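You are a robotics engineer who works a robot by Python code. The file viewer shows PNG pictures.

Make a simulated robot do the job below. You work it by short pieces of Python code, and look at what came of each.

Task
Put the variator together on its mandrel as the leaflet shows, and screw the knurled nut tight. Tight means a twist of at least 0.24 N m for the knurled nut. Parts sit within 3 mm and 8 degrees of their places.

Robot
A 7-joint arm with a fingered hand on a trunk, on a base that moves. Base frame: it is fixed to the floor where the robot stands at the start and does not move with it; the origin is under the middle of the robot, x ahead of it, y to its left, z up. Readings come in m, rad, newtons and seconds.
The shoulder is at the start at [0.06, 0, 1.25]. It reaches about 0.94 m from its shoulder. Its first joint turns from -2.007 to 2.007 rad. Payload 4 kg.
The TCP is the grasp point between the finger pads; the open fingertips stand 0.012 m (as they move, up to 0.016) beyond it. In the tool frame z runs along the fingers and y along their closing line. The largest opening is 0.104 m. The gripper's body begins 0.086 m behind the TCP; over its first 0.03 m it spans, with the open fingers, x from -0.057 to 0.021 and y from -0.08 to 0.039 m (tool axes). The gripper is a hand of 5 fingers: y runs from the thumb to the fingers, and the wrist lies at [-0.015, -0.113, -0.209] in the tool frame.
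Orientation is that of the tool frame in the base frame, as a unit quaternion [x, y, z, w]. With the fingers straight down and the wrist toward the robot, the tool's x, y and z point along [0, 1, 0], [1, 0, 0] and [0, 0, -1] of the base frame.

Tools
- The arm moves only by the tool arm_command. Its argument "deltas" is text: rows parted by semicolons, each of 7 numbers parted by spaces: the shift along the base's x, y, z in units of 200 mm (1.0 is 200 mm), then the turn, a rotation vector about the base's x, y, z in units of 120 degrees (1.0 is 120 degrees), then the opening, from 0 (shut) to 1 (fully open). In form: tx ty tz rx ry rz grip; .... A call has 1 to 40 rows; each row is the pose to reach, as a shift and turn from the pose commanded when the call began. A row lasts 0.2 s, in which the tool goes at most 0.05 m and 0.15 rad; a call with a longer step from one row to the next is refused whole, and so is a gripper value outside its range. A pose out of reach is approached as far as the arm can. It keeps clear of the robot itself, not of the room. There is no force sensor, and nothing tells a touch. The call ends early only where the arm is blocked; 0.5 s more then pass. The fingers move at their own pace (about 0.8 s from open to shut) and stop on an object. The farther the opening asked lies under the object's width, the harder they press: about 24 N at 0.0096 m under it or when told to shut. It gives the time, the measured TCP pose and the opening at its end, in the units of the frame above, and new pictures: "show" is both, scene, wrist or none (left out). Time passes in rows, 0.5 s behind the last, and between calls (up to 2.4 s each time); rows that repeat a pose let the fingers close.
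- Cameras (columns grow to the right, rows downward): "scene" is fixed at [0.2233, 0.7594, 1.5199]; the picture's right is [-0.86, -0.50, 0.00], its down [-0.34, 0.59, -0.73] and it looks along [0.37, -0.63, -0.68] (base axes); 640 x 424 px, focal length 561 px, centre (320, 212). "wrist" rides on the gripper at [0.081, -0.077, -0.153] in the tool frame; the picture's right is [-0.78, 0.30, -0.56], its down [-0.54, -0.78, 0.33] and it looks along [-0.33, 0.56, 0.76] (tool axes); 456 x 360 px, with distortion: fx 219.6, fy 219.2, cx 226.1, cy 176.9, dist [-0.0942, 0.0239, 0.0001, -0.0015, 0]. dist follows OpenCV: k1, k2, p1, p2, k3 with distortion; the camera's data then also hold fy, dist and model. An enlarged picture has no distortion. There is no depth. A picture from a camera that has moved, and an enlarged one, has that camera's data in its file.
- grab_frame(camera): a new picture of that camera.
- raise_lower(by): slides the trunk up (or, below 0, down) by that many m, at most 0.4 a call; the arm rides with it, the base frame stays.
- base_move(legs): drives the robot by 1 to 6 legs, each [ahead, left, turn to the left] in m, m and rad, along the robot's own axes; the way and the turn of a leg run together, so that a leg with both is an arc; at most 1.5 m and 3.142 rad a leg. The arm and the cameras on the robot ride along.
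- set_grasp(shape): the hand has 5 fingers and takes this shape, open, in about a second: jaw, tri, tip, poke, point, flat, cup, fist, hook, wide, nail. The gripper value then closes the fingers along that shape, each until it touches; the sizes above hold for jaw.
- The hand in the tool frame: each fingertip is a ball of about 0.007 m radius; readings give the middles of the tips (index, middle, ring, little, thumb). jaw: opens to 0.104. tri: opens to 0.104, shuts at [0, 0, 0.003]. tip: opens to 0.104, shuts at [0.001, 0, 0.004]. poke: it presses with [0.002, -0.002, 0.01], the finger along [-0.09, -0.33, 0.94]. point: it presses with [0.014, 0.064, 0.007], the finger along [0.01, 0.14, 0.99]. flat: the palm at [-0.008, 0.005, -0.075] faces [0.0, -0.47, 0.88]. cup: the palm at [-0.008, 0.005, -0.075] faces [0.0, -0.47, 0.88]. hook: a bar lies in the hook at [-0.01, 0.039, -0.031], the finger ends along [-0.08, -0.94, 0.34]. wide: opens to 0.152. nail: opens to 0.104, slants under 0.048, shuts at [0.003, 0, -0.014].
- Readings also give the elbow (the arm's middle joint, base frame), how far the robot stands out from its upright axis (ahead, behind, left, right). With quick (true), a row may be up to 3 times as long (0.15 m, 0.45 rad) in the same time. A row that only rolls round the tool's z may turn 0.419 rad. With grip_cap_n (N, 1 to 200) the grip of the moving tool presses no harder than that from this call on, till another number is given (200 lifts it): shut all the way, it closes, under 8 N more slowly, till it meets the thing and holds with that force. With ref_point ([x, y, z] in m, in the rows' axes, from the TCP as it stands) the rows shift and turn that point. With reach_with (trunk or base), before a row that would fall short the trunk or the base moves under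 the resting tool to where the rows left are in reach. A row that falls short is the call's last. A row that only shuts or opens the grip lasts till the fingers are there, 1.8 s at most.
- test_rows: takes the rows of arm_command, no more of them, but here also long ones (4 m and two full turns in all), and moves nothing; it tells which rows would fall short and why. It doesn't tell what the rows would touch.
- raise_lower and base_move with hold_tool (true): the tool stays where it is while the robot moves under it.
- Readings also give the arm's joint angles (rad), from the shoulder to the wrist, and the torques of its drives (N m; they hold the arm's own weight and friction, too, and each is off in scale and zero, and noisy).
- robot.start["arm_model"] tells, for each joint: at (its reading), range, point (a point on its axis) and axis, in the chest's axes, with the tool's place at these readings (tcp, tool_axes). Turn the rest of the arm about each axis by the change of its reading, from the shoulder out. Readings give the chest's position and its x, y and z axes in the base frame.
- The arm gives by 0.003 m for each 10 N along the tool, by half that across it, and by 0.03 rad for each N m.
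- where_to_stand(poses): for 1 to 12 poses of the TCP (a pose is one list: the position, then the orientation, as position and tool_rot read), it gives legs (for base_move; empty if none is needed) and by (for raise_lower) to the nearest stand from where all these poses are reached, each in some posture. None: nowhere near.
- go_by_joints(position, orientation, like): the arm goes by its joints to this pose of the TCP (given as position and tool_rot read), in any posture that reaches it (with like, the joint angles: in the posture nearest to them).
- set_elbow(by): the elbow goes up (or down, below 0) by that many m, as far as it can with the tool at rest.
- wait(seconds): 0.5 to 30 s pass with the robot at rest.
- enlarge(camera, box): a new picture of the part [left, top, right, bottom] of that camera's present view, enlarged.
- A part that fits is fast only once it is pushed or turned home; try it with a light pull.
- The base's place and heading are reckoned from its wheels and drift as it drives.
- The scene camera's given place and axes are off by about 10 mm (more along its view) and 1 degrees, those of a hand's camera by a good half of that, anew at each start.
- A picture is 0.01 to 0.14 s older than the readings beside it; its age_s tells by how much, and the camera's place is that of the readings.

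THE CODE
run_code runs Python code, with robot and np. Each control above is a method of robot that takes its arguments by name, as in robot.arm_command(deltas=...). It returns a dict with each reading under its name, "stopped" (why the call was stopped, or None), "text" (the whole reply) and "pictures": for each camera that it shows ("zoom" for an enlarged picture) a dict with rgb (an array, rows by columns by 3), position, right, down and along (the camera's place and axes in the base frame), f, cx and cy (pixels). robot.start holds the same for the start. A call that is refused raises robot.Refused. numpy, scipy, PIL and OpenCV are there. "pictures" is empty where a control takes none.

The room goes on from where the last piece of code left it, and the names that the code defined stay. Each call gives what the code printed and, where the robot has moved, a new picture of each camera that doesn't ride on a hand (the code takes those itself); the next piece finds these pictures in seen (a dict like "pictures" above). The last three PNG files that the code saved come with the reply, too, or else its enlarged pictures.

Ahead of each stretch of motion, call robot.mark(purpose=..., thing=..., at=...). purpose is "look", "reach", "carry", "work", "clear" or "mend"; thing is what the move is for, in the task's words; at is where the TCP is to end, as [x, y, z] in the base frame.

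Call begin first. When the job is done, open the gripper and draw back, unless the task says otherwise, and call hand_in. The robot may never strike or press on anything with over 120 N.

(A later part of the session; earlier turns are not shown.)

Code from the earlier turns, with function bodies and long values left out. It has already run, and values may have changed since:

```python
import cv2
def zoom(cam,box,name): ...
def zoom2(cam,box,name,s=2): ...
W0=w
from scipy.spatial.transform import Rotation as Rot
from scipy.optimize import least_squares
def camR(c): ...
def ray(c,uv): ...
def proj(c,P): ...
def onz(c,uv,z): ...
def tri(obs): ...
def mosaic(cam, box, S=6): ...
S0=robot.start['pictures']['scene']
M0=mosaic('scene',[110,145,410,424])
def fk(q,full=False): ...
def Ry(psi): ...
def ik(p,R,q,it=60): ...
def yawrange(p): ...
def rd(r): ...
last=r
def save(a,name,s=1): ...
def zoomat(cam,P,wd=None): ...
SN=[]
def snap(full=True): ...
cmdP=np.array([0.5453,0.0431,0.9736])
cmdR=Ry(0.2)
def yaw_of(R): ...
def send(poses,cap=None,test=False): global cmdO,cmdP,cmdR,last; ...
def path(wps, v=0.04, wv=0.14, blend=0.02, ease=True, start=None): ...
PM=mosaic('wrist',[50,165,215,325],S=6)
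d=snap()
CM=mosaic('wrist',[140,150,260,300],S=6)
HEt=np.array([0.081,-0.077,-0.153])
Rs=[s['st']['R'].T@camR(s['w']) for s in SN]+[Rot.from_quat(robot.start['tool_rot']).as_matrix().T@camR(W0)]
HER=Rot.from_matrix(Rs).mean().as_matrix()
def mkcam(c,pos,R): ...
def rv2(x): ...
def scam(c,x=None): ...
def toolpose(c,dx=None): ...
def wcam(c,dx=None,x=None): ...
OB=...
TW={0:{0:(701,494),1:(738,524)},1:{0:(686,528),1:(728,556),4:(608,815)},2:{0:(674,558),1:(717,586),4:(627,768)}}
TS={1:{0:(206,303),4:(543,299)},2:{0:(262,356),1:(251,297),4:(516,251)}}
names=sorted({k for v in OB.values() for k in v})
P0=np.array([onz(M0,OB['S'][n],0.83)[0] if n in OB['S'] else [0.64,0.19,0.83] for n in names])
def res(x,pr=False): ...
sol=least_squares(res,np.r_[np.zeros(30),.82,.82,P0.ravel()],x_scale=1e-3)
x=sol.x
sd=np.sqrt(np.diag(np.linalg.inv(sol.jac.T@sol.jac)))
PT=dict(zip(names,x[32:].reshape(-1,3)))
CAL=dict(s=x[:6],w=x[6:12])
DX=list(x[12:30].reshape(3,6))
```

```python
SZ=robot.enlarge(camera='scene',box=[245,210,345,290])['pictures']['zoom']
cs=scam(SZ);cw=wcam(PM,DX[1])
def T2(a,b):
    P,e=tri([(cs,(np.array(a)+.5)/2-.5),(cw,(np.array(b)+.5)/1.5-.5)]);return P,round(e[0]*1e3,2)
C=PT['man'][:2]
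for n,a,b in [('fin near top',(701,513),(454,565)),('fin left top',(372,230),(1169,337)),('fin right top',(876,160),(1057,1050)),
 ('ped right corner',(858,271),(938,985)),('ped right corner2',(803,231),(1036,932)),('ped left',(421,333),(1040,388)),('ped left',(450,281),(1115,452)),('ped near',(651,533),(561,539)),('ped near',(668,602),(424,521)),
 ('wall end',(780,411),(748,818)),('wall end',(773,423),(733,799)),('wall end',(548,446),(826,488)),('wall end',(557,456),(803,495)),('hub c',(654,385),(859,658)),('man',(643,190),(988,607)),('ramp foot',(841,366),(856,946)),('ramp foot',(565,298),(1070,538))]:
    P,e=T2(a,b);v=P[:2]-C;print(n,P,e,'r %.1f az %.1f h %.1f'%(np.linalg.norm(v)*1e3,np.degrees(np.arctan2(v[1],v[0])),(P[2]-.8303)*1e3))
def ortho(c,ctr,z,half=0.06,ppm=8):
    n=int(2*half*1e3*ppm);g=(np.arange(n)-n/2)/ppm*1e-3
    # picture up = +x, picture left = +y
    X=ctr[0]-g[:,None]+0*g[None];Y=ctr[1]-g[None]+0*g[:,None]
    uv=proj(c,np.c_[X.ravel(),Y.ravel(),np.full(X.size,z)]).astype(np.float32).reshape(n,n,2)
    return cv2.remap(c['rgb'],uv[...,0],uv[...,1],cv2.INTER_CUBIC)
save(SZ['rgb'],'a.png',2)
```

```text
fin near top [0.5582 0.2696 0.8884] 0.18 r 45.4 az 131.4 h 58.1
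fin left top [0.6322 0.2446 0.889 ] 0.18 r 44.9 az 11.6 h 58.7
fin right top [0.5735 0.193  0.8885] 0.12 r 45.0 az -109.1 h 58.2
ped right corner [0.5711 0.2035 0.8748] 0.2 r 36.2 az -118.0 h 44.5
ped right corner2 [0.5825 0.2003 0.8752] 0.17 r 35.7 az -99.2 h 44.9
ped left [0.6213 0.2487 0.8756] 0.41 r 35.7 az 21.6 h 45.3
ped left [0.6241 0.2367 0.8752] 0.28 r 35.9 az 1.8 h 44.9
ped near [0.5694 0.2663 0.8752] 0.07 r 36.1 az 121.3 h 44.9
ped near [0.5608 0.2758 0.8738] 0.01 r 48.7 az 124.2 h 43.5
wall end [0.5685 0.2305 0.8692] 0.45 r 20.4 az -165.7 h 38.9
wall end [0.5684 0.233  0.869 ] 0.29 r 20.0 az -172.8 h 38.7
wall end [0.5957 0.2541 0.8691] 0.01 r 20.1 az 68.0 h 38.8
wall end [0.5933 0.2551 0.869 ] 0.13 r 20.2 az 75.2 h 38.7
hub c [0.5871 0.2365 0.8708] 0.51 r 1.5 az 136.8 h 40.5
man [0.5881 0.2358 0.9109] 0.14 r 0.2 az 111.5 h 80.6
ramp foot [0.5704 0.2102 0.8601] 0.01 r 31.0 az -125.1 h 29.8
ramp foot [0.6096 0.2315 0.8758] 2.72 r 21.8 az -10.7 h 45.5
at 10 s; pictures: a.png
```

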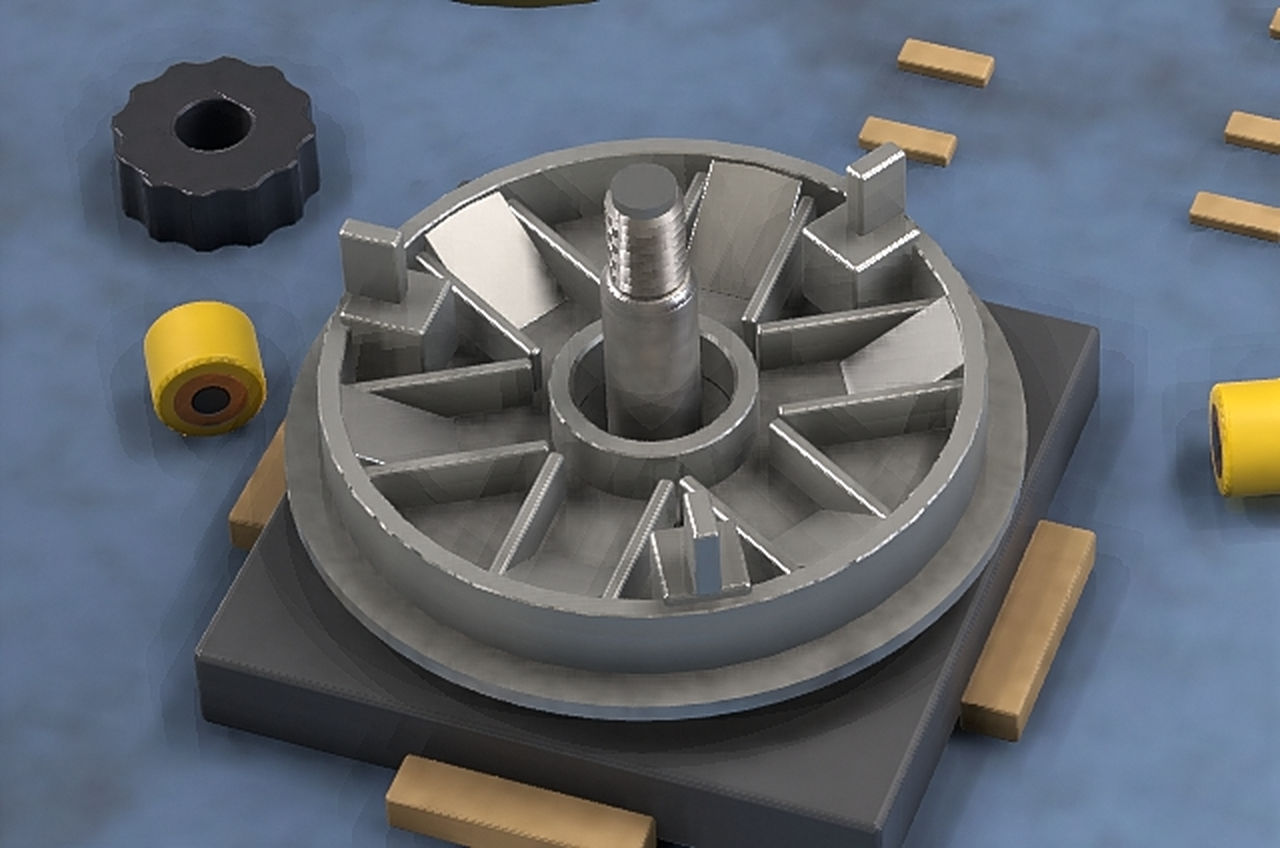

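```python
from scipy.ndimage import map_coordinates,gaussian_filter
ZM=0.8303
def circ(r,z,n=48,c=(0,0)):
    a=np.linspace(0,2*np.pi,n+1);return np.c_[c[0]+r*np.cos(a),c[1]+r*np.sin(a),np.full(n+1,z)]
def poly(pts,z,step=1.0,closed=True):
    pts=np.array(pts,float);pts=np.c_[pts,np.full(len(pts),z)] if pts.shape[1]==2 else pts
    out=[]
    for i in range(len(pts)-(0 if closed else 1)):
        a,b=pts[i],pts[(i+1)%len(pts)];out.append(a+(b-a)*np.linspace(.15,.85,step if isinstance(step,int) else 7)[:,None])
    return out
def place(m,p,R):
    f=lambda a:a*1e-3@R.T+p
    return dict(hull=None if m.get('hull') is None else f(m['hull']),curves=[(f(c),None if n is None else np.atleast_2d(n)@R.T) for c,n in m['curves']])
def Rz(d): return rv2([0,0,np.radians(d)])
UP=np.array([0,0,1.])
def m_bush(ro=12,ri=8,h=38,ch=.5): # origin: middle of the bottom
    return dict(hull=np.r_[circ(ro-ch,0),circ(ro,ch),circ(ro,h-ch),circ(ro-ch,h)],curves=[(circ(ro-ch*.5,h-ch*.3),UP),(circ(ri,h-.3),UP)])
def m_roller(r=10,L=15,ch=1.,rb=6.5,rk=3.3): # axis along local y, origin: middle
    sw=lambda a:a[:,[0,2,1]]
    cs=[]
    for s in(1,-1): cs+=[(sw(circ(rb,s*L/2,24)),np.array([0,s,0.])),(sw(circ(rk,s*L/2,16)),np.array([0,s,0.]))]
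    return dict(hull=sw(np.r_[circ(r-ch,-L/2),circ(r,-L/2+ch),circ(r,L/2-ch),circ(r-ch,L/2)]),curves=cs)
def m_slider(d=14,w=13,h=18,sw=5,sd=9): # slot opens to local +x, origin: middle of the bottom
    a,b=d/2,w/2
    U=[(-a,-b),(a,-b),(a,-sw/2),(a-sd,-sw/2),(a-sd,sw/2),(a,sw/2),(a,b),(-a,b)]
    hull=np.array([(x,y,z) for x in(-a,a) for y in(-b,b) for z in(0,h)])
    cs=[(c,UP) for c in poly(U,h)]
    for y in(-sw/2,sw/2): cs.append((poly([(a,y,0),(a,y,h)],0,closed=False)[0],np.array([1.,0,0])))
    return dict(hull=hull,curves=cs)
def prep(c):
    if '_f' not in c:
        g=np.sqrt(c['rgb'].astype(np.float32)/255)
        c['_f']=cv2.GaussianBlur(g,(0,0),0.8)
    return c['_f']
def visible(c,P,n):
    if n is None: return True
    v=c['position']-P.mean(0);v/=np.linalg.norm(v)
    return (n@v>0.12).all()
def samples(c,m,step=4):
    out=[] # kind, index, uv, normal
    if m['hull'] is not None:
        uv=proj(c,m['hull']);H=cv2.convexHull(uv.astype(np.float32))[:,0].astype(float);ctr=H.mean(0)
        D=np.roll(H,-1,0)-H;L=np.linalg.norm(D,axis=1);S=np.r_[0,np.cumsum(L)]
        for s in np.arange(step/2,S[-1],step):
            i=np.searchsorted(S,s)-1;p=H[i]+D[i]*(s-S[i])/L[i];n=np.array([D[i,1],-D[i,0]])/L[i]
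            if n@(p-ctr)<0:n=-n
            out.append((-1,0,p,n))
    for k,(P,nn) in enumerate(m['curves']):
        if not visible(c,P,nn):continue
        uv=proj(c,P);T=np.gradient(uv,axis=0);T/=np.linalg.norm(T,axis=1,keepdims=True)+1e-12
        for i in range(len(P)): out.append((k,i,uv[i],np.array([T[i,1],-T[i,0]])))
    return out
def search(c,sm,rng,thr=0.006):
    f=prep(c);U=np.array([s[2] for s in sm]);N=np.array([s[3] for s in sm]);T=N[:,::-1]*[1,-1]
    t=np.arange(-rng-1,rng+1.01,.25);prof=0
    for o in(-1.5,0,1.5):
        X=(U[:,None]+N[:,None]*t[None,:,None]+T[:,None]*o).astype(np.float32)
        prof=prof+cv2.remap(f,X[...,0],X[...,1],cv2.INTER_CUBIC)/3
    g=np.linalg.norm(prof[:,8:]-prof[:,:-8],axis=2)/2;tt=t[4:-4]
    loc=np.zeros_like(g,bool);loc[:,1:-1]=(g[:,1:-1]>=g[:,2:])&(g[:,1:-1]>=g[:,:-2])
    sc=g*loc*np.exp(-.5*(tt/(rng*.8))**2);j=sc.argmax(1);gm=g[np.arange(len(g)),j]
    ok=(sc.max(1)>0)&(gm>thr)&(U.min(1)>3)&(U[:,0]<f.shape[1]-4)&(U[:,1]<f.shape[0]-4)
    if c.get('mask') is not None:
        ok&=~c['mask'][np.clip(U[:,1].astype(int),0,f.shape[0]-1),np.clip(U[:,0].astype(int),0,f.shape[1]-1)]
    return U+N*tt[j][:,None],N,ok
def collect(c,m,rng):
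    sm=samples(c,m)
    if not sm: return None
    E,N,ok=search(c,sm,rng)
    off=np.r_[0,np.cumsum([len(P) for P,_ in m['curves']])]
    K=np.array([s[0] for s in sm]);I=np.array([s[1] for s in sm])
    h=ok&(K<0);q=ok&(K>=0)
    return dict(hN=N[h],hE=E[h],idx=(off[K[q]]+I[q]).astype(int),cN=N[q],cE=E[q])
def resid(c,m,o):
    out=[np.zeros(0)]
    if len(o['hN']): out.append((o['hN']@proj(c,m['hull']).T).max(1)-(o['hN']*o['hE']).sum(1))
    if len(o['idx']): out.append(((proj(c,np.concatenate([P for P,_ in m['curves']])[o['idx']])-o['cE'])*o['cN']).sum(1))
    return np.concatenate(out)
def fit(fun,x0,sig,views,rngs=(8,5,3,2,2),verbose=True):
    x0=np.array(x0,float);sig=np.array(sig,float);x=x0.copy();[prep(c) for c in views]
    for rng in rngs:
        m=fun(x);ob=[collect(c,m,rng) for c in views]
        def f(y):
            m=fun(x0+y*sig);return np.concatenate([resid(c,m,o) for c,o in zip(views,ob) if o]+[y*.5])
        s=least_squares(f,(x-x0)/sig,loss='cauchy',f_scale=max(.6,rng/5),diff_step=None,max_nfev=20);x=x0+s.x*sig
    m=fun(x)
    if verbose: print('   res',[(len(r),round(float(np.median(abs(r))),2) if len(r) else None) for r in[resid(c,m,o) for c,o in zip(views,ob) if o]])
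    return x
def overlay(c,ms,ctr=None,half=None,size=400):
    if isinstance(ms,dict):ms=[ms]
    U=np.array([s[2] for m in ms for s in samples(c,m,3)])
    cc=(U.max(0)+U.min(0))/2 if ctr is None else proj(c,ctr)[0];hf=half or (U.max(0)-U.min(0)).max()*.75
    k=size/(2*hf);A=np.array([[k,0,size/2-k*cc[0]],[0,k,size/2-k*cc[1]]])
    im=cv2.warpAffine((255*(c['rgb']/255.)**.75).astype(np.uint8),A,(size,size),flags=cv2.INTER_CUBIC)
    for u in U@A[:,:2].T+A[:,2]: cv2.circle(im,(int(u[0]*8),int(u[1]*8)),9,(255,0,0),-1,cv2.LINE_AA,3)
    return im
def sheet(ims,name,cols=4):
    ims=list(ims)
    while len(ims)%cols: ims.append(np.zeros_like(ims[0]))
    save(np.vstack([np.hstack(ims[i:i+cols]) for i in range(0,len(ims),cols)]),name)
prep(M0);[prep(s['wm']) for s in SN];prep(PM);prep(CM)
VS=scam(M0);VA=wcam(SN[0]['wm'],DX[0]);VB=wcam(SN[1]['wm'],DX[1]);VC=wcam(SN[2]['wm'],DX[2]);VC6=wcam(CM,DX[2]);VB6=wcam(PM,DX[1])
fb=lambda x:place(m_bush(*x[3:6]),x[:3]*1e-3,np.eye(3))
xb=fit(fb,[723.8,402.8,830.3,12,8,38],[2,2,1,1,1,1],[VS,VB,VC6]);print(xb)
ims=[overlay(c,fb(xb)) for c in(VS,VB,VC6)]
fr=lambda x:place(m_roller(*x[4:9]),x[:3]*1e-3,Rz(x[3]))
P=onz(VS,(549,822),ZM+.0095)[0];dv=PT['r3']-P;print(P,dv,np.degrees(np.arctan2(dv[1],dv[0])))
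xr=fit(fr,[*P*1e3,np.degrees(np.arctan2(dv[1],dv[0]))-90,10,15,1,6.5,3.3],[2,2,2,10,1,1,.5,1,1],[VS,VB,VC6]);print(xr)
ims+=[overlay(c,fr(xr)) for c in(VS,VB,VC6)]
for a,b in [((262,1091),(186,104)),((213,1116),(283,136)),((284,1123),(165,196))]: print(onz(VS,a,ZM+.018),onz(VC6,np.array(b)/1.5,ZM+.018))
sheet(ims,'a.png',3)
```

```text
res [(203, 0.51), (151, 0.74), (229, 0.26)]
[724.037  402.9659 832.0854  11.9478   8.1261  36.2351]
[0.6942 0.3531 0.8398] [-0.0082  0.0022  0.0021] 164.70058976828216
   res [(105, 0.25), (79, 0.74), (143, 0.17)]
[693.5295 353.8327 840.9099  78.8875   8.9871  14.0642   0.7677   5.8642   3.0369]
[[0.6947 0.4603 0.8483]] [[0.6879 0.477  0.8483]]
[[0.7    0.4717 0.8483]] [[0.6997 0.4726 0.8483]]
[[0.6836 0.4648 0.8483]] [[0.6833 0.4652 0.8483]]
at 10 s; pictures: a.png
```

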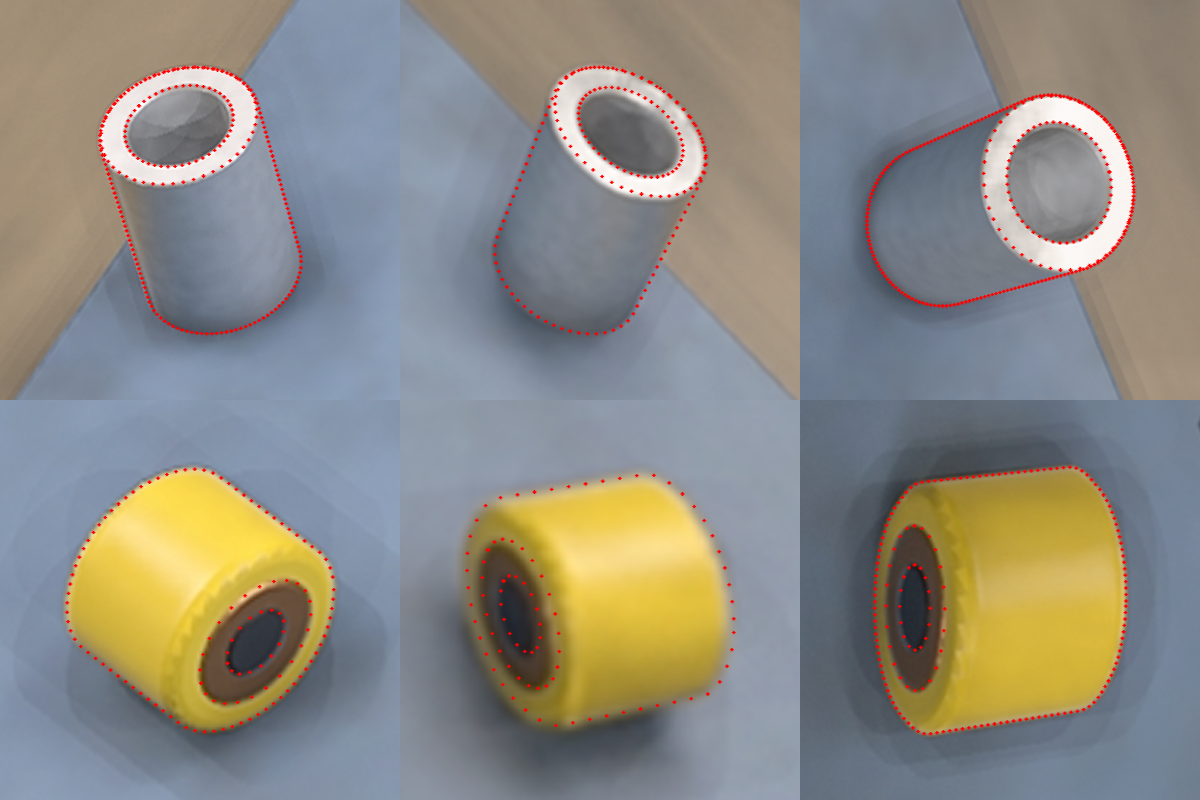

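```python
ZM=0.8318
fs=lambda x:place(m_slider(*x[4:9]),x[:3]*1e-3,Rz(x[3]))
xs3=fit(fs,[691.6,468.6,831.8,68,13,12.5,16.5,4.5,8],[1,1,1,5,1,1,1,1,1],[VS,VB,VC6]);print(xs3)
ims=[overlay(c,fs(xs3),size=300) for c in(VS,VB,VC6)]
SL={3:xs3}
for k,uv,az,vs in[(1,(1491,222),128,[VS,VA]),(2,(888,1172),125,[VS,VB])]:
    P=onz(VS,uv,ZM+.008)[0]*1e3
    x=fit(fs,[P[0],P[1],831.8,az,*xs3[4:]],[2,2,.3,10,.1,.1,.1,.1,.1],vs,rngs=(10,8,5,3,2));print(k,x);SL[k]=x
    ims+=[overlay(c,fs(x),size=300) for c in vs]
RO={3:xr}
for k,uv,fc,vs in[(1,(863,598),(867,616),[VS,VB6]),(2,(1461,637),(1438,642),[VS,VA,VB]),(4,(850,955),(831,971),[VS,VB,VC]),(5,(714,1281),(744,1281),[VS,VC]),(6,(950,1461),(975,1476),[VS])]:
    P=onz(VS,uv,ZM+.009)[0]*1e3;dv=onz(VS,fc,ZM+.009)[0]*1e3-P
    x=fit(fr,[*P,np.degrees(np.arctan2(dv[1],dv[0]))-90,*xr[4:]],[2,2,.3,10,.1,.1,.1,.1,.1],vs);print(k,x);RO[k]=x
    ims+=[overlay(c,fr(x),size=300) for c in vs]
sheet(ims,'a.png',5)
```

```text
res [(138, 0.32), (97, 0.45), (127, 0.12)]
[691.0541 468.6225 831.9598  69.435   12.8682  12.9576  16.8693   4.7886   7.9283]
   res [(98, 0.56), (78, 0.63)]
1 [591.7412   5.8977 831.2512 119.8251  10.2807  15.9792  16.9191   4.2047   5.8477]
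   res [(137, 0.22), (51, 0.7)]
2 [552.5688 399.7031 831.2741 127.2781  12.4872  13.1024  17.3558   4.3687   7.5389]
   res [(100, 0.51), (110, 0.3)]
1 [668.5301 244.5236 840.6605  42.343    8.9405  14.0156   0.7998   5.8758   3.0386]
   res [(57, 0.51), (96, 0.26), (102, 0.25)]
2 [514.7342 174.3983 840.3257 -54.2943   8.9312  13.9556   0.4614   5.7186   5.6698]
   res [(106, 0.22), (81, 0.51), (118, 0.25)]
4 [598.5893 350.4955 840.188  -10.6815   9.0158  14.0292   0.748    5.8355   5.8275]
   res [(111, 0.24), (66, 0.24)]
5 [ 570.5926  445.1341  840.2261 -242.6954    8.9882   14.1084    0.7426    5.8334    5.8417]
   res [(117, 0.21)]
6 [496.3376 456.9381 840.796   78.5706   8.9708  14.0684   0.7709   5.8538   3.0262]
at 10 s; pictures: a.png
```

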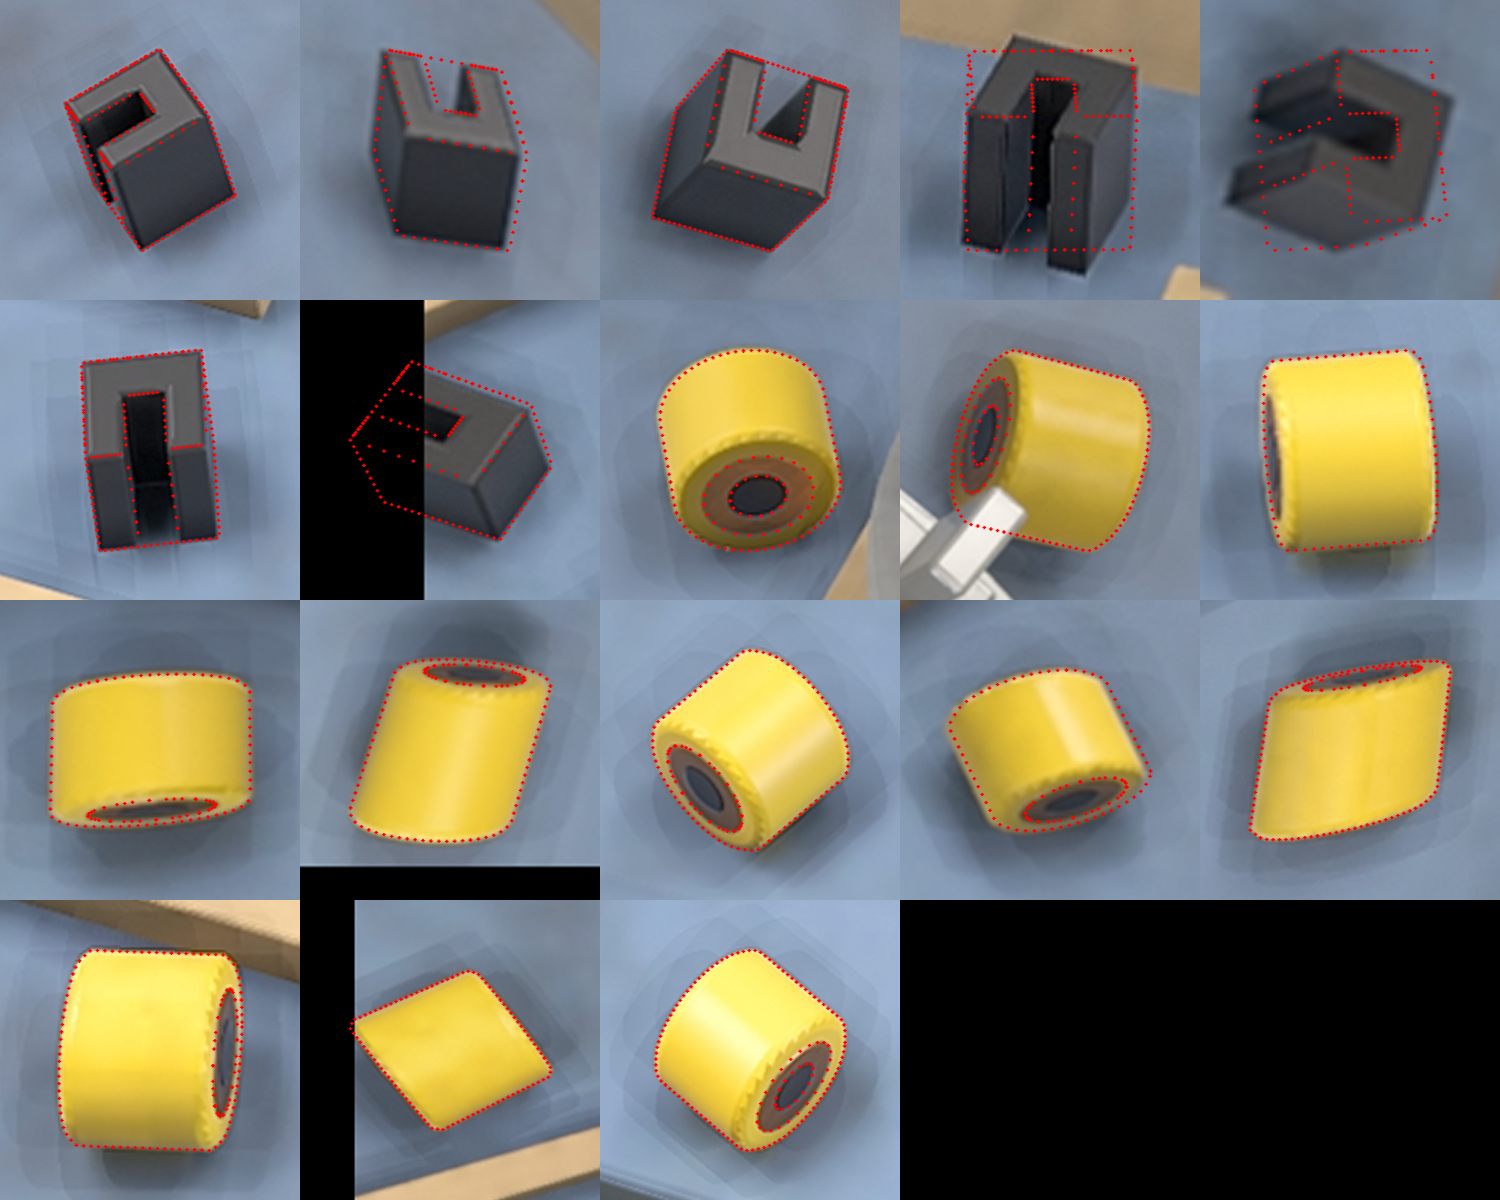

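```python
def rob(r,s): return np.sign(r)*s*np.sqrt(np.log1p((r/s)**2))
def fit(fun,x0,sig,views,rngs=(8,5,3,2,2),verbose=True):
    x0=np.array(x0,float);sig=np.array(sig,float);x=x0.copy();[prep(c) for c in views];fr_=sig>0
    def X(y):
        z=x0.copy();z[fr_]+=y*sig[fr_];return z
    y=np.zeros(fr_.sum())
    for rng in rngs:
        m=fun(X(y));ob=[collect(c,m,rng) for c in views]
        def f(y):
            m=fun(X(y));return np.concatenate([rob(resid(c,m,o),max(.6,rng/4)) for c,o in zip(views,ob) if o]+[y*1.0])
        y=least_squares(f,y,max_nfev=20).x
    x=X(y);m=fun(x)
    if verbose: print('   res',[(len(r),round(float(np.median(abs(r))),2) if len(r) else None) for r in[resid(c,m,o) for c,o in zip(views,ob) if o]])
    return x
SLD=[12.9,13,17,4.6,8];ROD=[9,14.05,.77,5.85,3.03]
x=fit(fs,[591.7,5.9,831.3,100,*SLD],[2,2,.5,10,0,0,0,0,0],[VS,VA]);print(x);SL[1]=x
ims=[overlay(c,fs(x),size=300) for c in (VS,VA)]
def rot2(P,a): return np.array(P,float)@Rz(a).T
def m_pul(Ro=51,Ri=47,hr=42,Rho=16,Rhi=12.5,hh=40,hw=38,wi=8,wo=10,f0=40,f1=50,ft=3.6,hf=57.5,p0=35,pw=13,hp=44,rm=5,hm=79.5,Rf=56,hfl=25,rs=7.5,hs=60):
    cs=[(circ(Ro,hr,72),UP),(circ(Ri,hr,72),UP),(circ(Rho,hh),UP),(circ(Rhi,hh),UP),(circ(rm,hm,24),UP),(circ(Rf,hfl,72),UP),(circ(rs,hs,24),UP)]
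    for k in range(6):
        for y in(-wo,-wi,wi,wo): cs.append((rot2(poly([(16,y),(48,y)],hw,closed=False)[0],30+60*k),UP))
    for k in range(3):
        for c in poly([(f0,-ft/2),(f1,-ft/2),(f1,ft/2),(f0,ft/2)],hf,5)+poly([(49,-pw/2),(p0,-pw/2),(p0,pw/2),(49,pw/2)],hp,5,False): cs.append((rot2(c,120*k),UP))
    return dict(hull=None,curves=cs)
fp=lambda x:place(m_pul(*x[4:]),x[:3]*1e-3,Rz(x[3]))
prep(SZ);VSZ=scam(SZ)
xp0=[588.1,235.7,831.3,11.3, 51,47,42,16,12.5,40,38,8,10,40,50,3.6,57.5,35,13,44,5,79.5,56,25,7.5,60]
xp=fit(fp,xp0,[1,1,0,1]+[1.5]*22,[VSZ,VA,VB6],rngs=(8,6,4,3,2))
import inspect;print(xp[:4],dict(zip(inspect.signature(m_pul).parameters,xp[4:].round(2))))
sheet([overlay(c,fp(xp),ctr=[.588,.2357,.872],half=h,size=900) for c,h in((VSZ,210),(VB6,390))],'a.png',2)
sheet(ims,'b.png',2)
```

```text
res [(124, 0.26), (103, 0.49)]
[591.3086   6.8048 831.352   97.9537  12.9     13.      17.       4.6      8.    ]
   res [(595, 0.59), (456, 0.5), (552, 0.52)]
[588.0885 235.6288 831.3     11.4346] {'Ro': np.float64(50.87), 'Ri': np.float64(47.52), 'hr': np.float64(42.16), 'Rho': np.float64(15.92), 'Rhi': np.float64(12.42), 'hh': np.float64(39.01), 'hw': np.float64(37.94), 'wi': np.float64(7.81), 'wo': np.float64(9.93), 'f0': np.float64(40.75), 'f1': np.float64(49.71), 'ft': np.float64(3.05), 'hf': np.float64(57.17), 'p0': np.float64(35.19), 'pw': np.float64(12.66), 'hp': np.float64(44.03), 'rm': np.float64(5.05), 'hm': np.float64(80.22), 'Rf': np.float64(56.99), 'hfl': np.float64(26.4), 'rs': np.float64(7.08), 'hs': np.float64(63.44)}
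at 10 s; pictures: a.png, b.png
```

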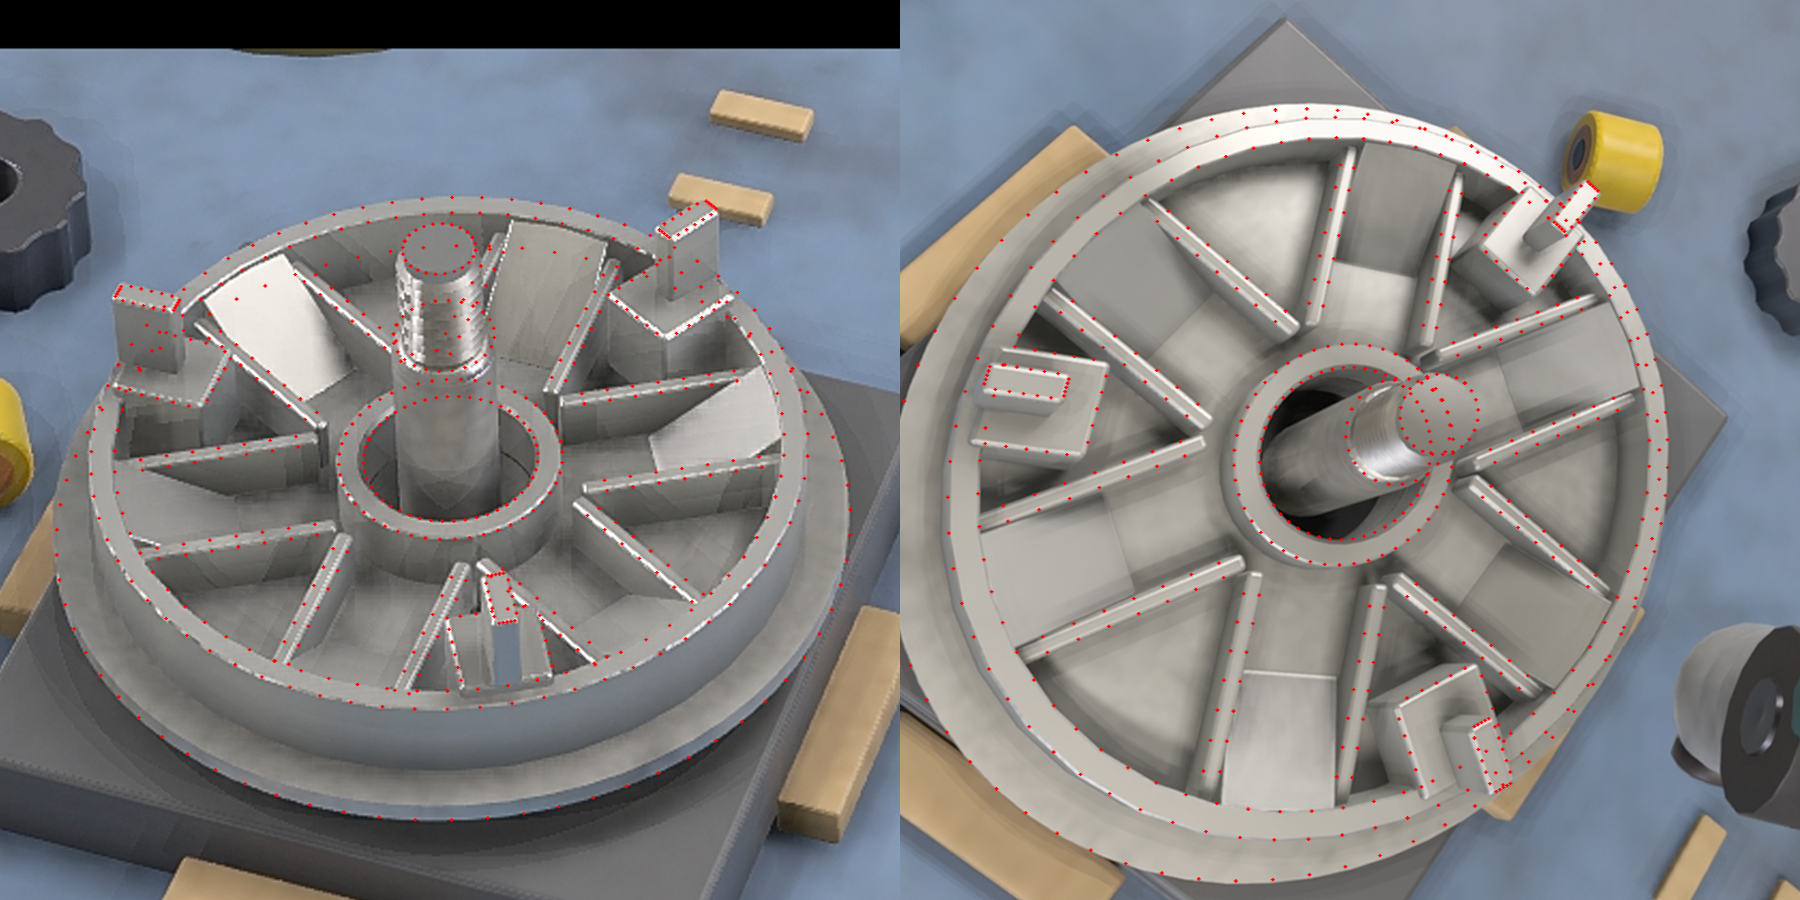

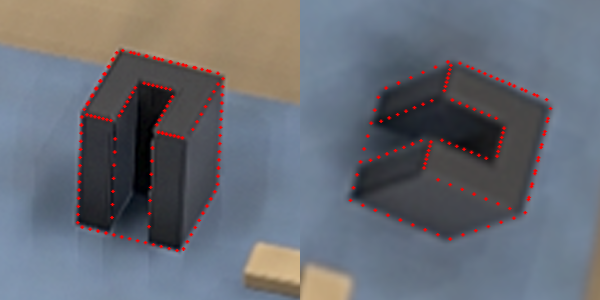

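```python
ZM=0.8315
XP=xp.copy();PC=XP[:2]*1e-3
def ty(psi): return np.array([np.cos(np.radians(psi)),np.sin(np.radians(psi)),0])
BIAS=np.array([-.0012,0,-.0008])
g=np.array([.7240,.4030,.8645])-.0011*ty(52)-BIAS
robot.mark(purpose='reach',thing='variator bush',at=g.tolist())
rows=path([(g+[0,0,.022],52,.044),(g,52,.04)],v=.025,blend=.012)
send(rows+[(g,Ry(52),.04),(g,Ry(52),0.0)],cap=10)
print(last['fingertips'])
d=snap(False);save(d['wz']['rgb'],'a.png',2);save(d['sz']['rgb'],'b.png')
```

```text
rows 6 t 12.7 stop None p [0.7248 0.4012 0.8635] err mm [ 0.3 -0.9 -1.8] rot err deg [-0.43  0.15  0.08] yaw 52.1 op 0.0169
[[0.0088, 0.0153, 0.0034], [-0.0089, 0.0137, 0.0036], [-0.0248, -0.007, -0.0612], [-0.0357, -0.0073, -0.0667], [-0.0002, -0.0168, 0.0036]]
at 13 s; pictures: scene, a.png, b.png
```

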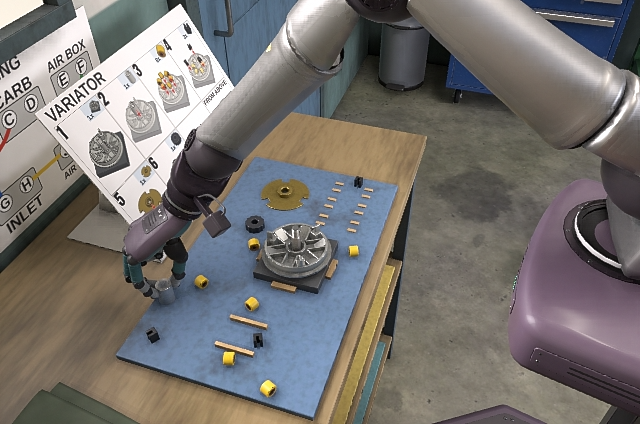

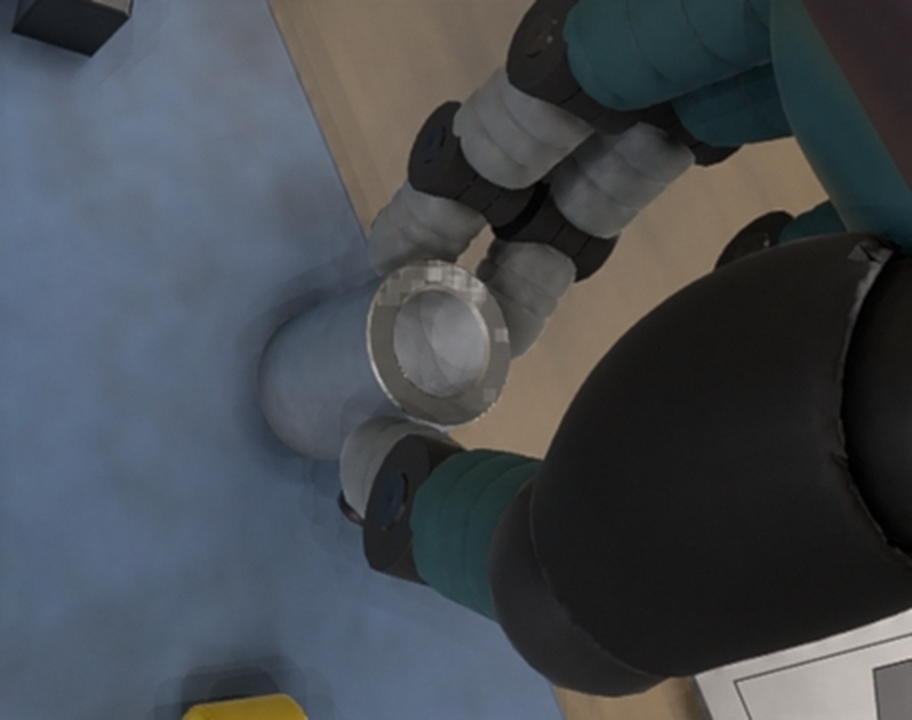

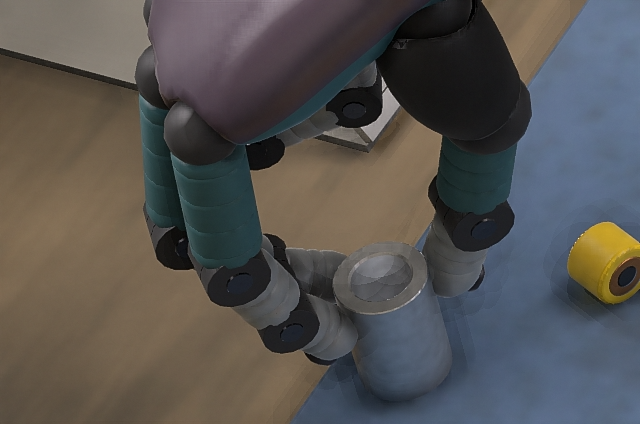

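```python
t=np.r_[PC,.9495]-.0003*ty(45)-BIAS
robot.mark(purpose='carry',thing='variator bush',at=[PC[0],PC[1],.881])
send(path([(cmdP+[0,0,.075],52,0),(t+[.012,.015,.01],46,0),(t,45,0)],blend=.04))
print(last['fingertips'])
def look(P=None,ww=130):
    st=rd(last);P=st['p'] if P is None else np.array(P)
    d=dict(st=st,cmd=(cmdP.copy(),cmdR.copy()))
    d['wz']=zoomat('wrist',P,ww);d['sz']=zoomat('scene',P);d['w']=robot.grab_frame(camera='wrist')['pictures']['wrist']
    u,v=proj(d['w'],st['p'])[0]
    d['wm']=mosaic('wrist',[110,120,300,340],S=4)
    for k in('wz','sz','wm'):prep(d[k])
    SN.append(d);return d
d=look(np.r_[PC,.91]);save(d['wm']['rgb'],'a.png',1.5);save(d['sz']['rgb'],'b.png',1.5)
```

```text
rows 9 t 16.0 stop None p [0.5894 0.2344 0.9505] err mm [ 0.3 -1.   0.2] rot err deg [-0.19 -0.17  0.08] yaw 45.1 op 0.0
[[0.008, 0.005, 0.0039], [-0.0091, 0.0029, 0.0039], [-0.0253, -0.0057, -0.0633], [-0.037, -0.0073, -0.0692], [-0.0001, -0.0037, 0.0029]]
at 16 s; pictures: scene, a.png, b.png
```

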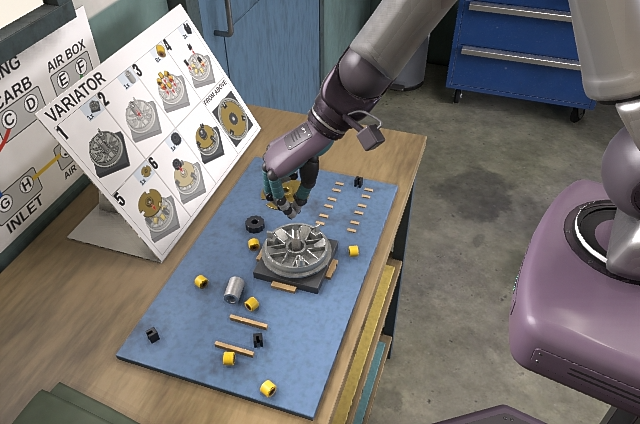

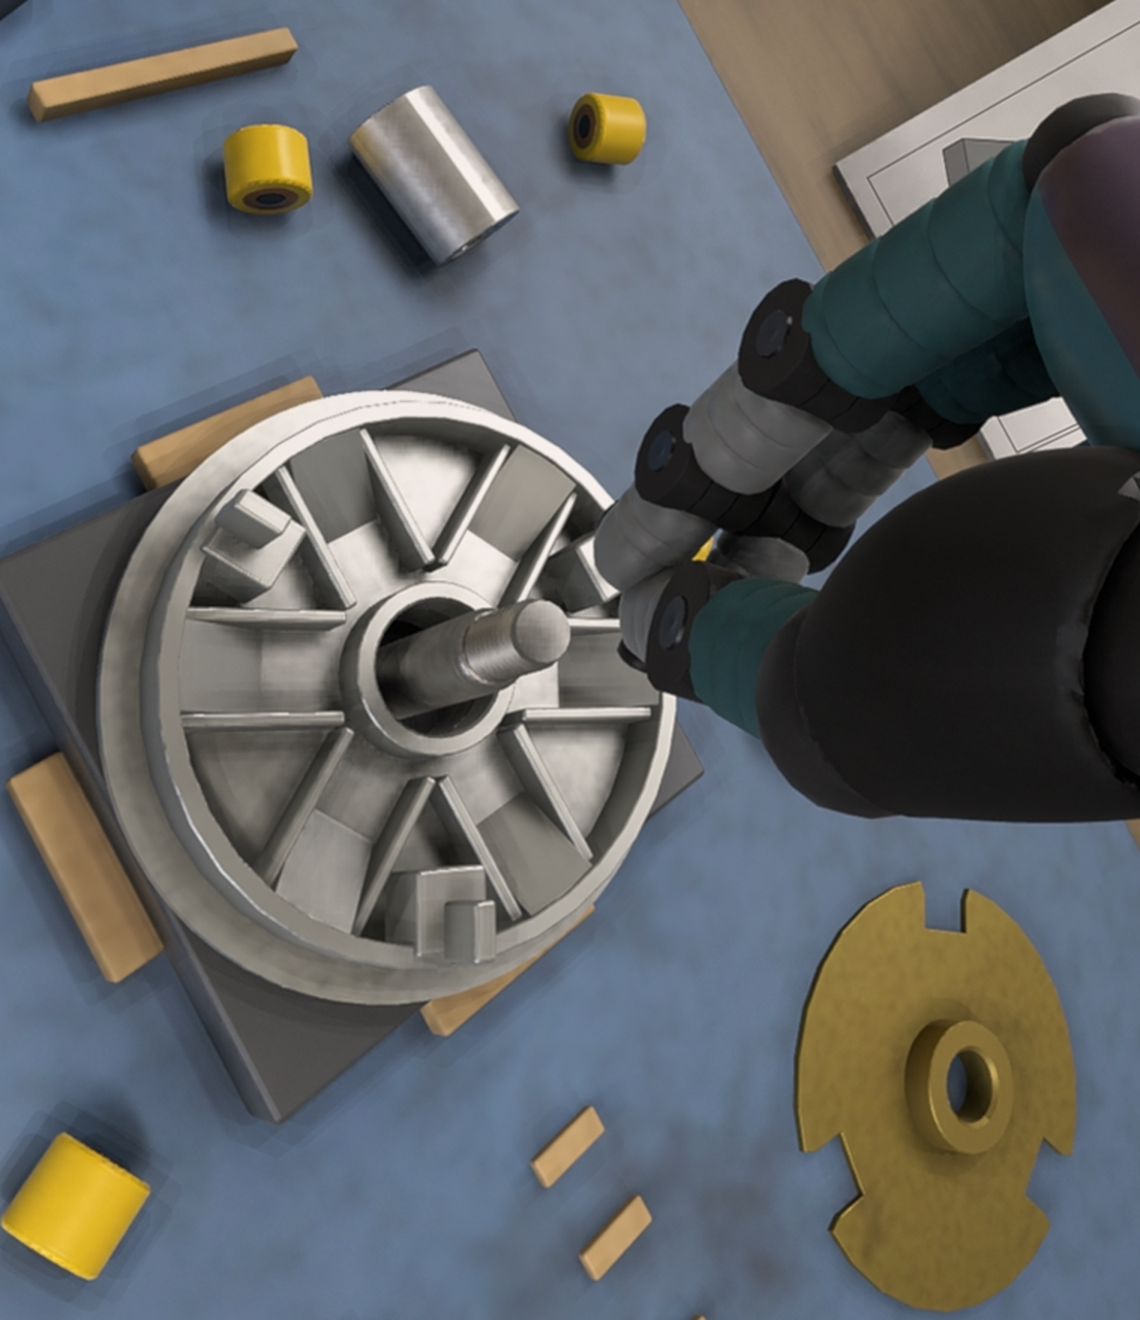

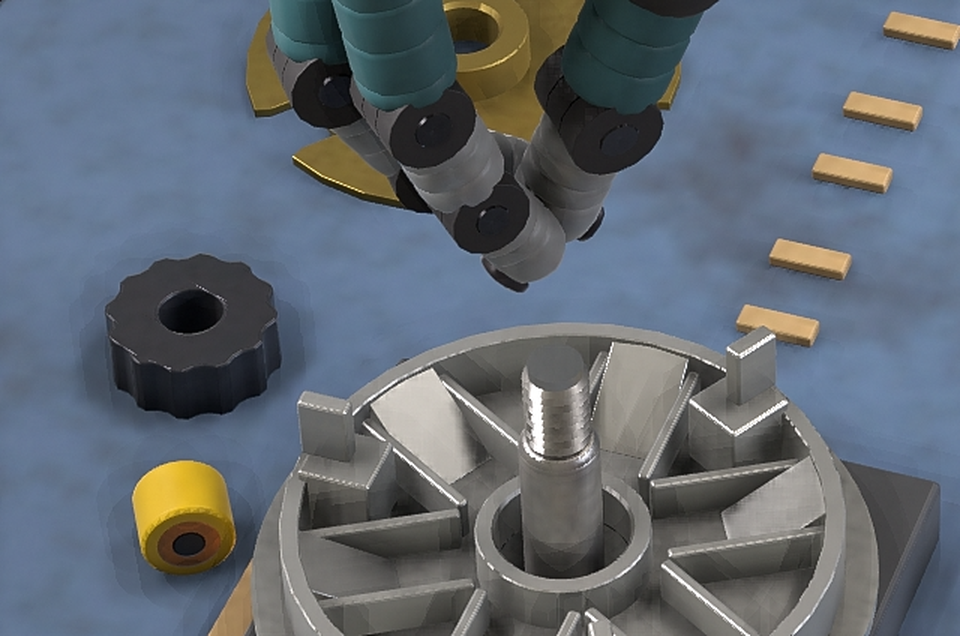

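```python
def tilt(a,b): return rv2(np.radians([a,b,0]))
BD=[12,8.1,36.1]
fb2=lambda x:place(m_bush(*BD),x[:3]*1e-3,tilt(x[3],x[4]))
g_=SN[3];prep(g_['wz']);prep(g_['sz'])
vs=[scam(g_['sz']),wcam(g_['wz'])]
x=fit(fb2,[724,403,832,0,0],[2,2,1,3,3],vs);print(x)
p,R=toolpose(g_['w']);print(p,g_['st']['p'])
T=(g_['st']['tips']@R.T+p)*1e3;ax=tilt(x[3],x[4])[:,2]
for i in(0,1,4):
    v=T[i]-x[:3];print(i,'h',v@ax,'r',np.linalg.norm(np.cross(v,ax)))
ims=[]
for c in vs:
    m=fb2(x);ims.append(overlay(c,m,size=600))
    print(proj(c,T[[0,1,4]]*1e-3))
sheet(ims,'a.png',2)
M1=mosaic('scene',[180,230,290,330]);save(M1['rgb'],'b.png',1.5)
print(g_['st']['tau'],SN[2]['st']['tau'])
```

```text
res [(199, 0.35), (168, 0.72)]
[722.2001 403.5739 833.9953  -0.1655  -0.8506]
[0.7241 0.4019 0.8642] [0.7248 0.4012 0.8635]
0 h 26.638254921240147 r 16.39011230414166
1 h 26.22473951147817 r 18.04518407516589
4 h 26.767691905267736 r 17.097489733616364
[[330.4872 334.2882]
 [325.1043 283.3387]
 [449.925  271.9335]]
[[205.0673 122.3125]
 [248.0384 155.5808]
 [193.8454 234.9165]]
[  0.18 -27.84   0.11  -6.22   0.36  -0.24   0.03] [  0.39 -25.58  -0.15  -6.6    0.29  -0.28   0.1 ]
at 16 s; pictures: a.png, b.png
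```

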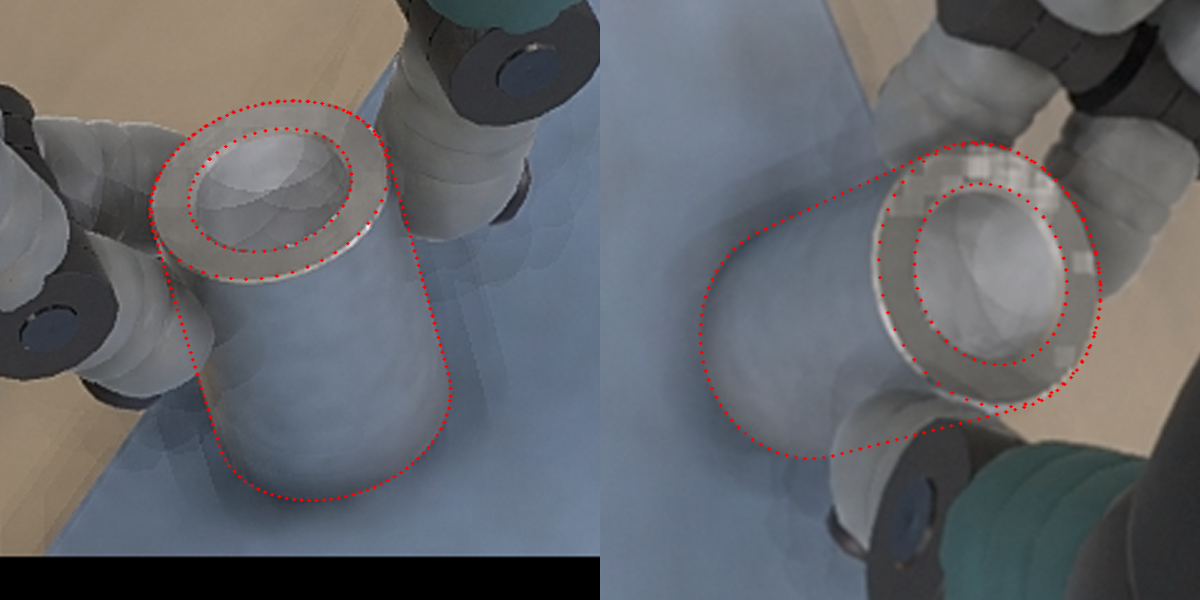

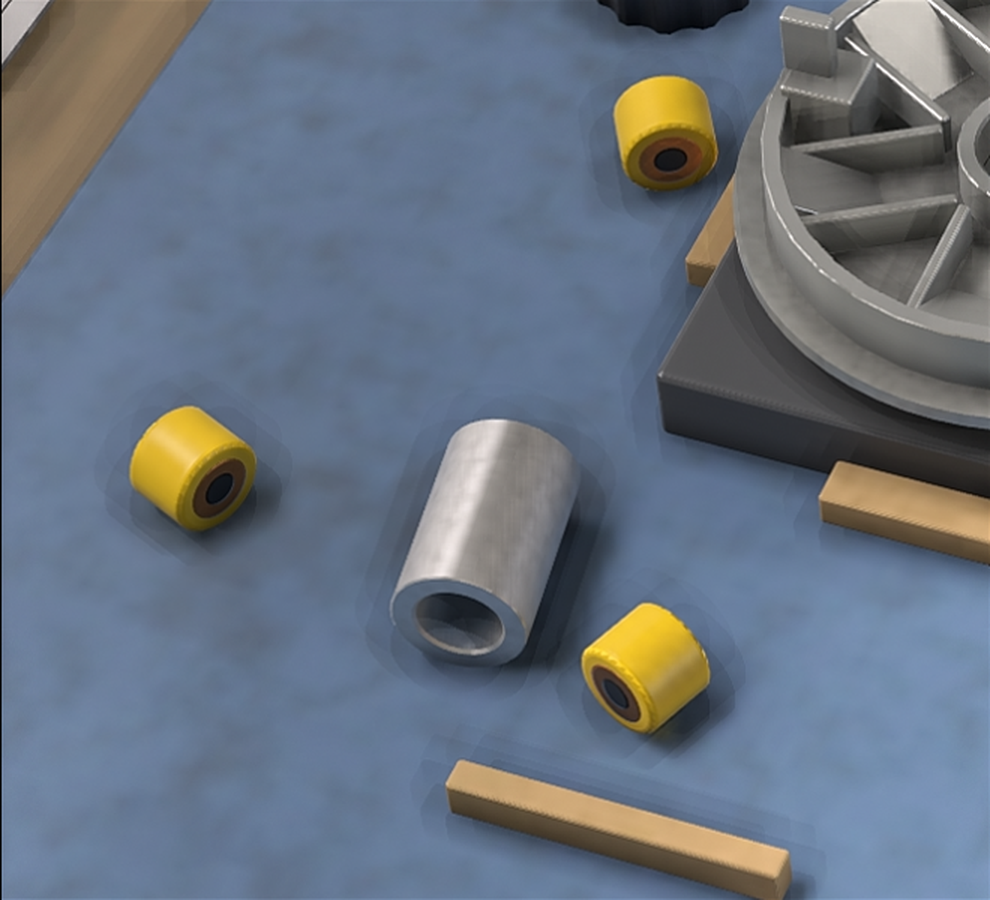

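```python
PMOD=fp(XP)
def pulley_top(skip=()):
    m=fp(XP);return dict(hull=None,curves=[c for i,c in enumerate(m['curves']) if i not in skip and i not in(5,6)])
def refine_w(d,models,key='wm',rngs=(8,5,3,2,2),sp=.001,sr=.002):
    # tool pose correction from a wrist picture of known things
    c0=d[key];prep(c0);y=np.zeros(6);sg=np.r_[[sp]*3,[sr]*3]
    for rng in rngs:
        c=wcam(c0,y*sg);ob=[collect(c,m,rng) for m in models]
        def f(y):
            c=wcam(c0,y*sg);return np.concatenate([rob(resid(c,m,o),max(.6,rng/4)) for m,o in zip(models,ob) if o]+[y*3])
        y=least_squares(f,y,max_nfev=20).x
    d['dx']=y*sg;c=wcam(c0,d['dx'])
    p,R=toolpose(d['w'],d['dx']);d['p'],d['R']=p,R
    print('dx mm',(d['dx'][:3]*1e3).round(2),'deg',np.degrees(d['dx'][3:]).round(2),'res',[round(float(np.median(abs(resid(c,m,o)))),2) for m,o in zip(models,ob) if o and len(o['hN'])+len(o['idx'])],'tcp',p,'tcp-cmd mm',((p-d['cmd'][0])*1e3).round(2),'rot',np.degrees(Rot.from_matrix(R@d['cmd'][1].T).as_rotvec()).round(2))
d=SN[-1]
refine_w(d,[pulley_top(),fr(np.r_[RO[3][:4],ROD]),fr(np.r_[RO[2][:4],ROD])])
prep(M1);V1=scam(M1);VD=wcam(d['wm'],d['dx'])
e1=onz(V1,np.array([459,621])/1.5,ZM+.012)[0];print(e1)
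def Rax(az,el): # local z along azimuth/elevation
    return Rz(az)@rv2([0,np.radians(90-el),0])
def fb3(x):
    m=m_bush(*BD);m['curves']+= [(circ(11.75,.15),-UP),(circ(8.1,.3),-UP)]
    R=Rax(x[3],x[4]);return place(m,x[:3]*1e-3-R[:,2]*.01805,R)
c0=onz(V1,np.array([485,542])/1.5,ZM+.012)[0];az=np.degrees(np.arctan2(*(e1-c0)[1::-1]));print(c0,az)
XB=fit(fb3,[*c0*1e3,az,0],[2,2,1,5,.5],[V1,VD]);print(XB)
ims=[overlay(c,fb3(XB)) for c in(V1,VD)]
for k in(1,3,4):
    x=fit(fr,np.r_[RO[k][:4],ROD],[2,2,.3,10,0,0,0,0,0],[V1,VD] if k>1 else [V1]);print(k,RO[k][:4],x[:4]);RO[k]=x
ims+=[overlay(c,fr(RO[4])) for c in(V1,VD)]
sheet(ims,'a.png',4)
```

```text
dx mm [ 0.42 -0.53 -0.95] deg [-0.02 -0.01 -0.03] res [0.53, 0.24, 0.23] tcp [0.59   0.2337 0.9496] tcp-cmd mm [ 0.88 -1.71 -0.68] rot [-0.33 -0.09  0.12]
[0.6303 0.3599 0.8435]
[0.6369 0.3436 0.8435] 111.97394907678857
   res [(205, 0.35), (85, 0.26)]
[636.6098 343.723  843.6265 111.0605  -0.5352]
   res [(101, 0.19)]
1 [668.5301 244.5236 840.6605  42.343 ] [668.7962 244.4174 840.6608  42.55  ]
   res [(105, 0.25), (82, 0.25)]
3 [693.5295 353.8327 840.9099  78.8875] [693.5252 353.9011 841.0138  78.8882]
   res [(106, 0.24), (92, 0.25)]
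4 [598.5893 350.4955 840.188  -10.6815] [598.3999 350.6697 840.483  -10.8231]
at 16 s; pictures: a.png
```

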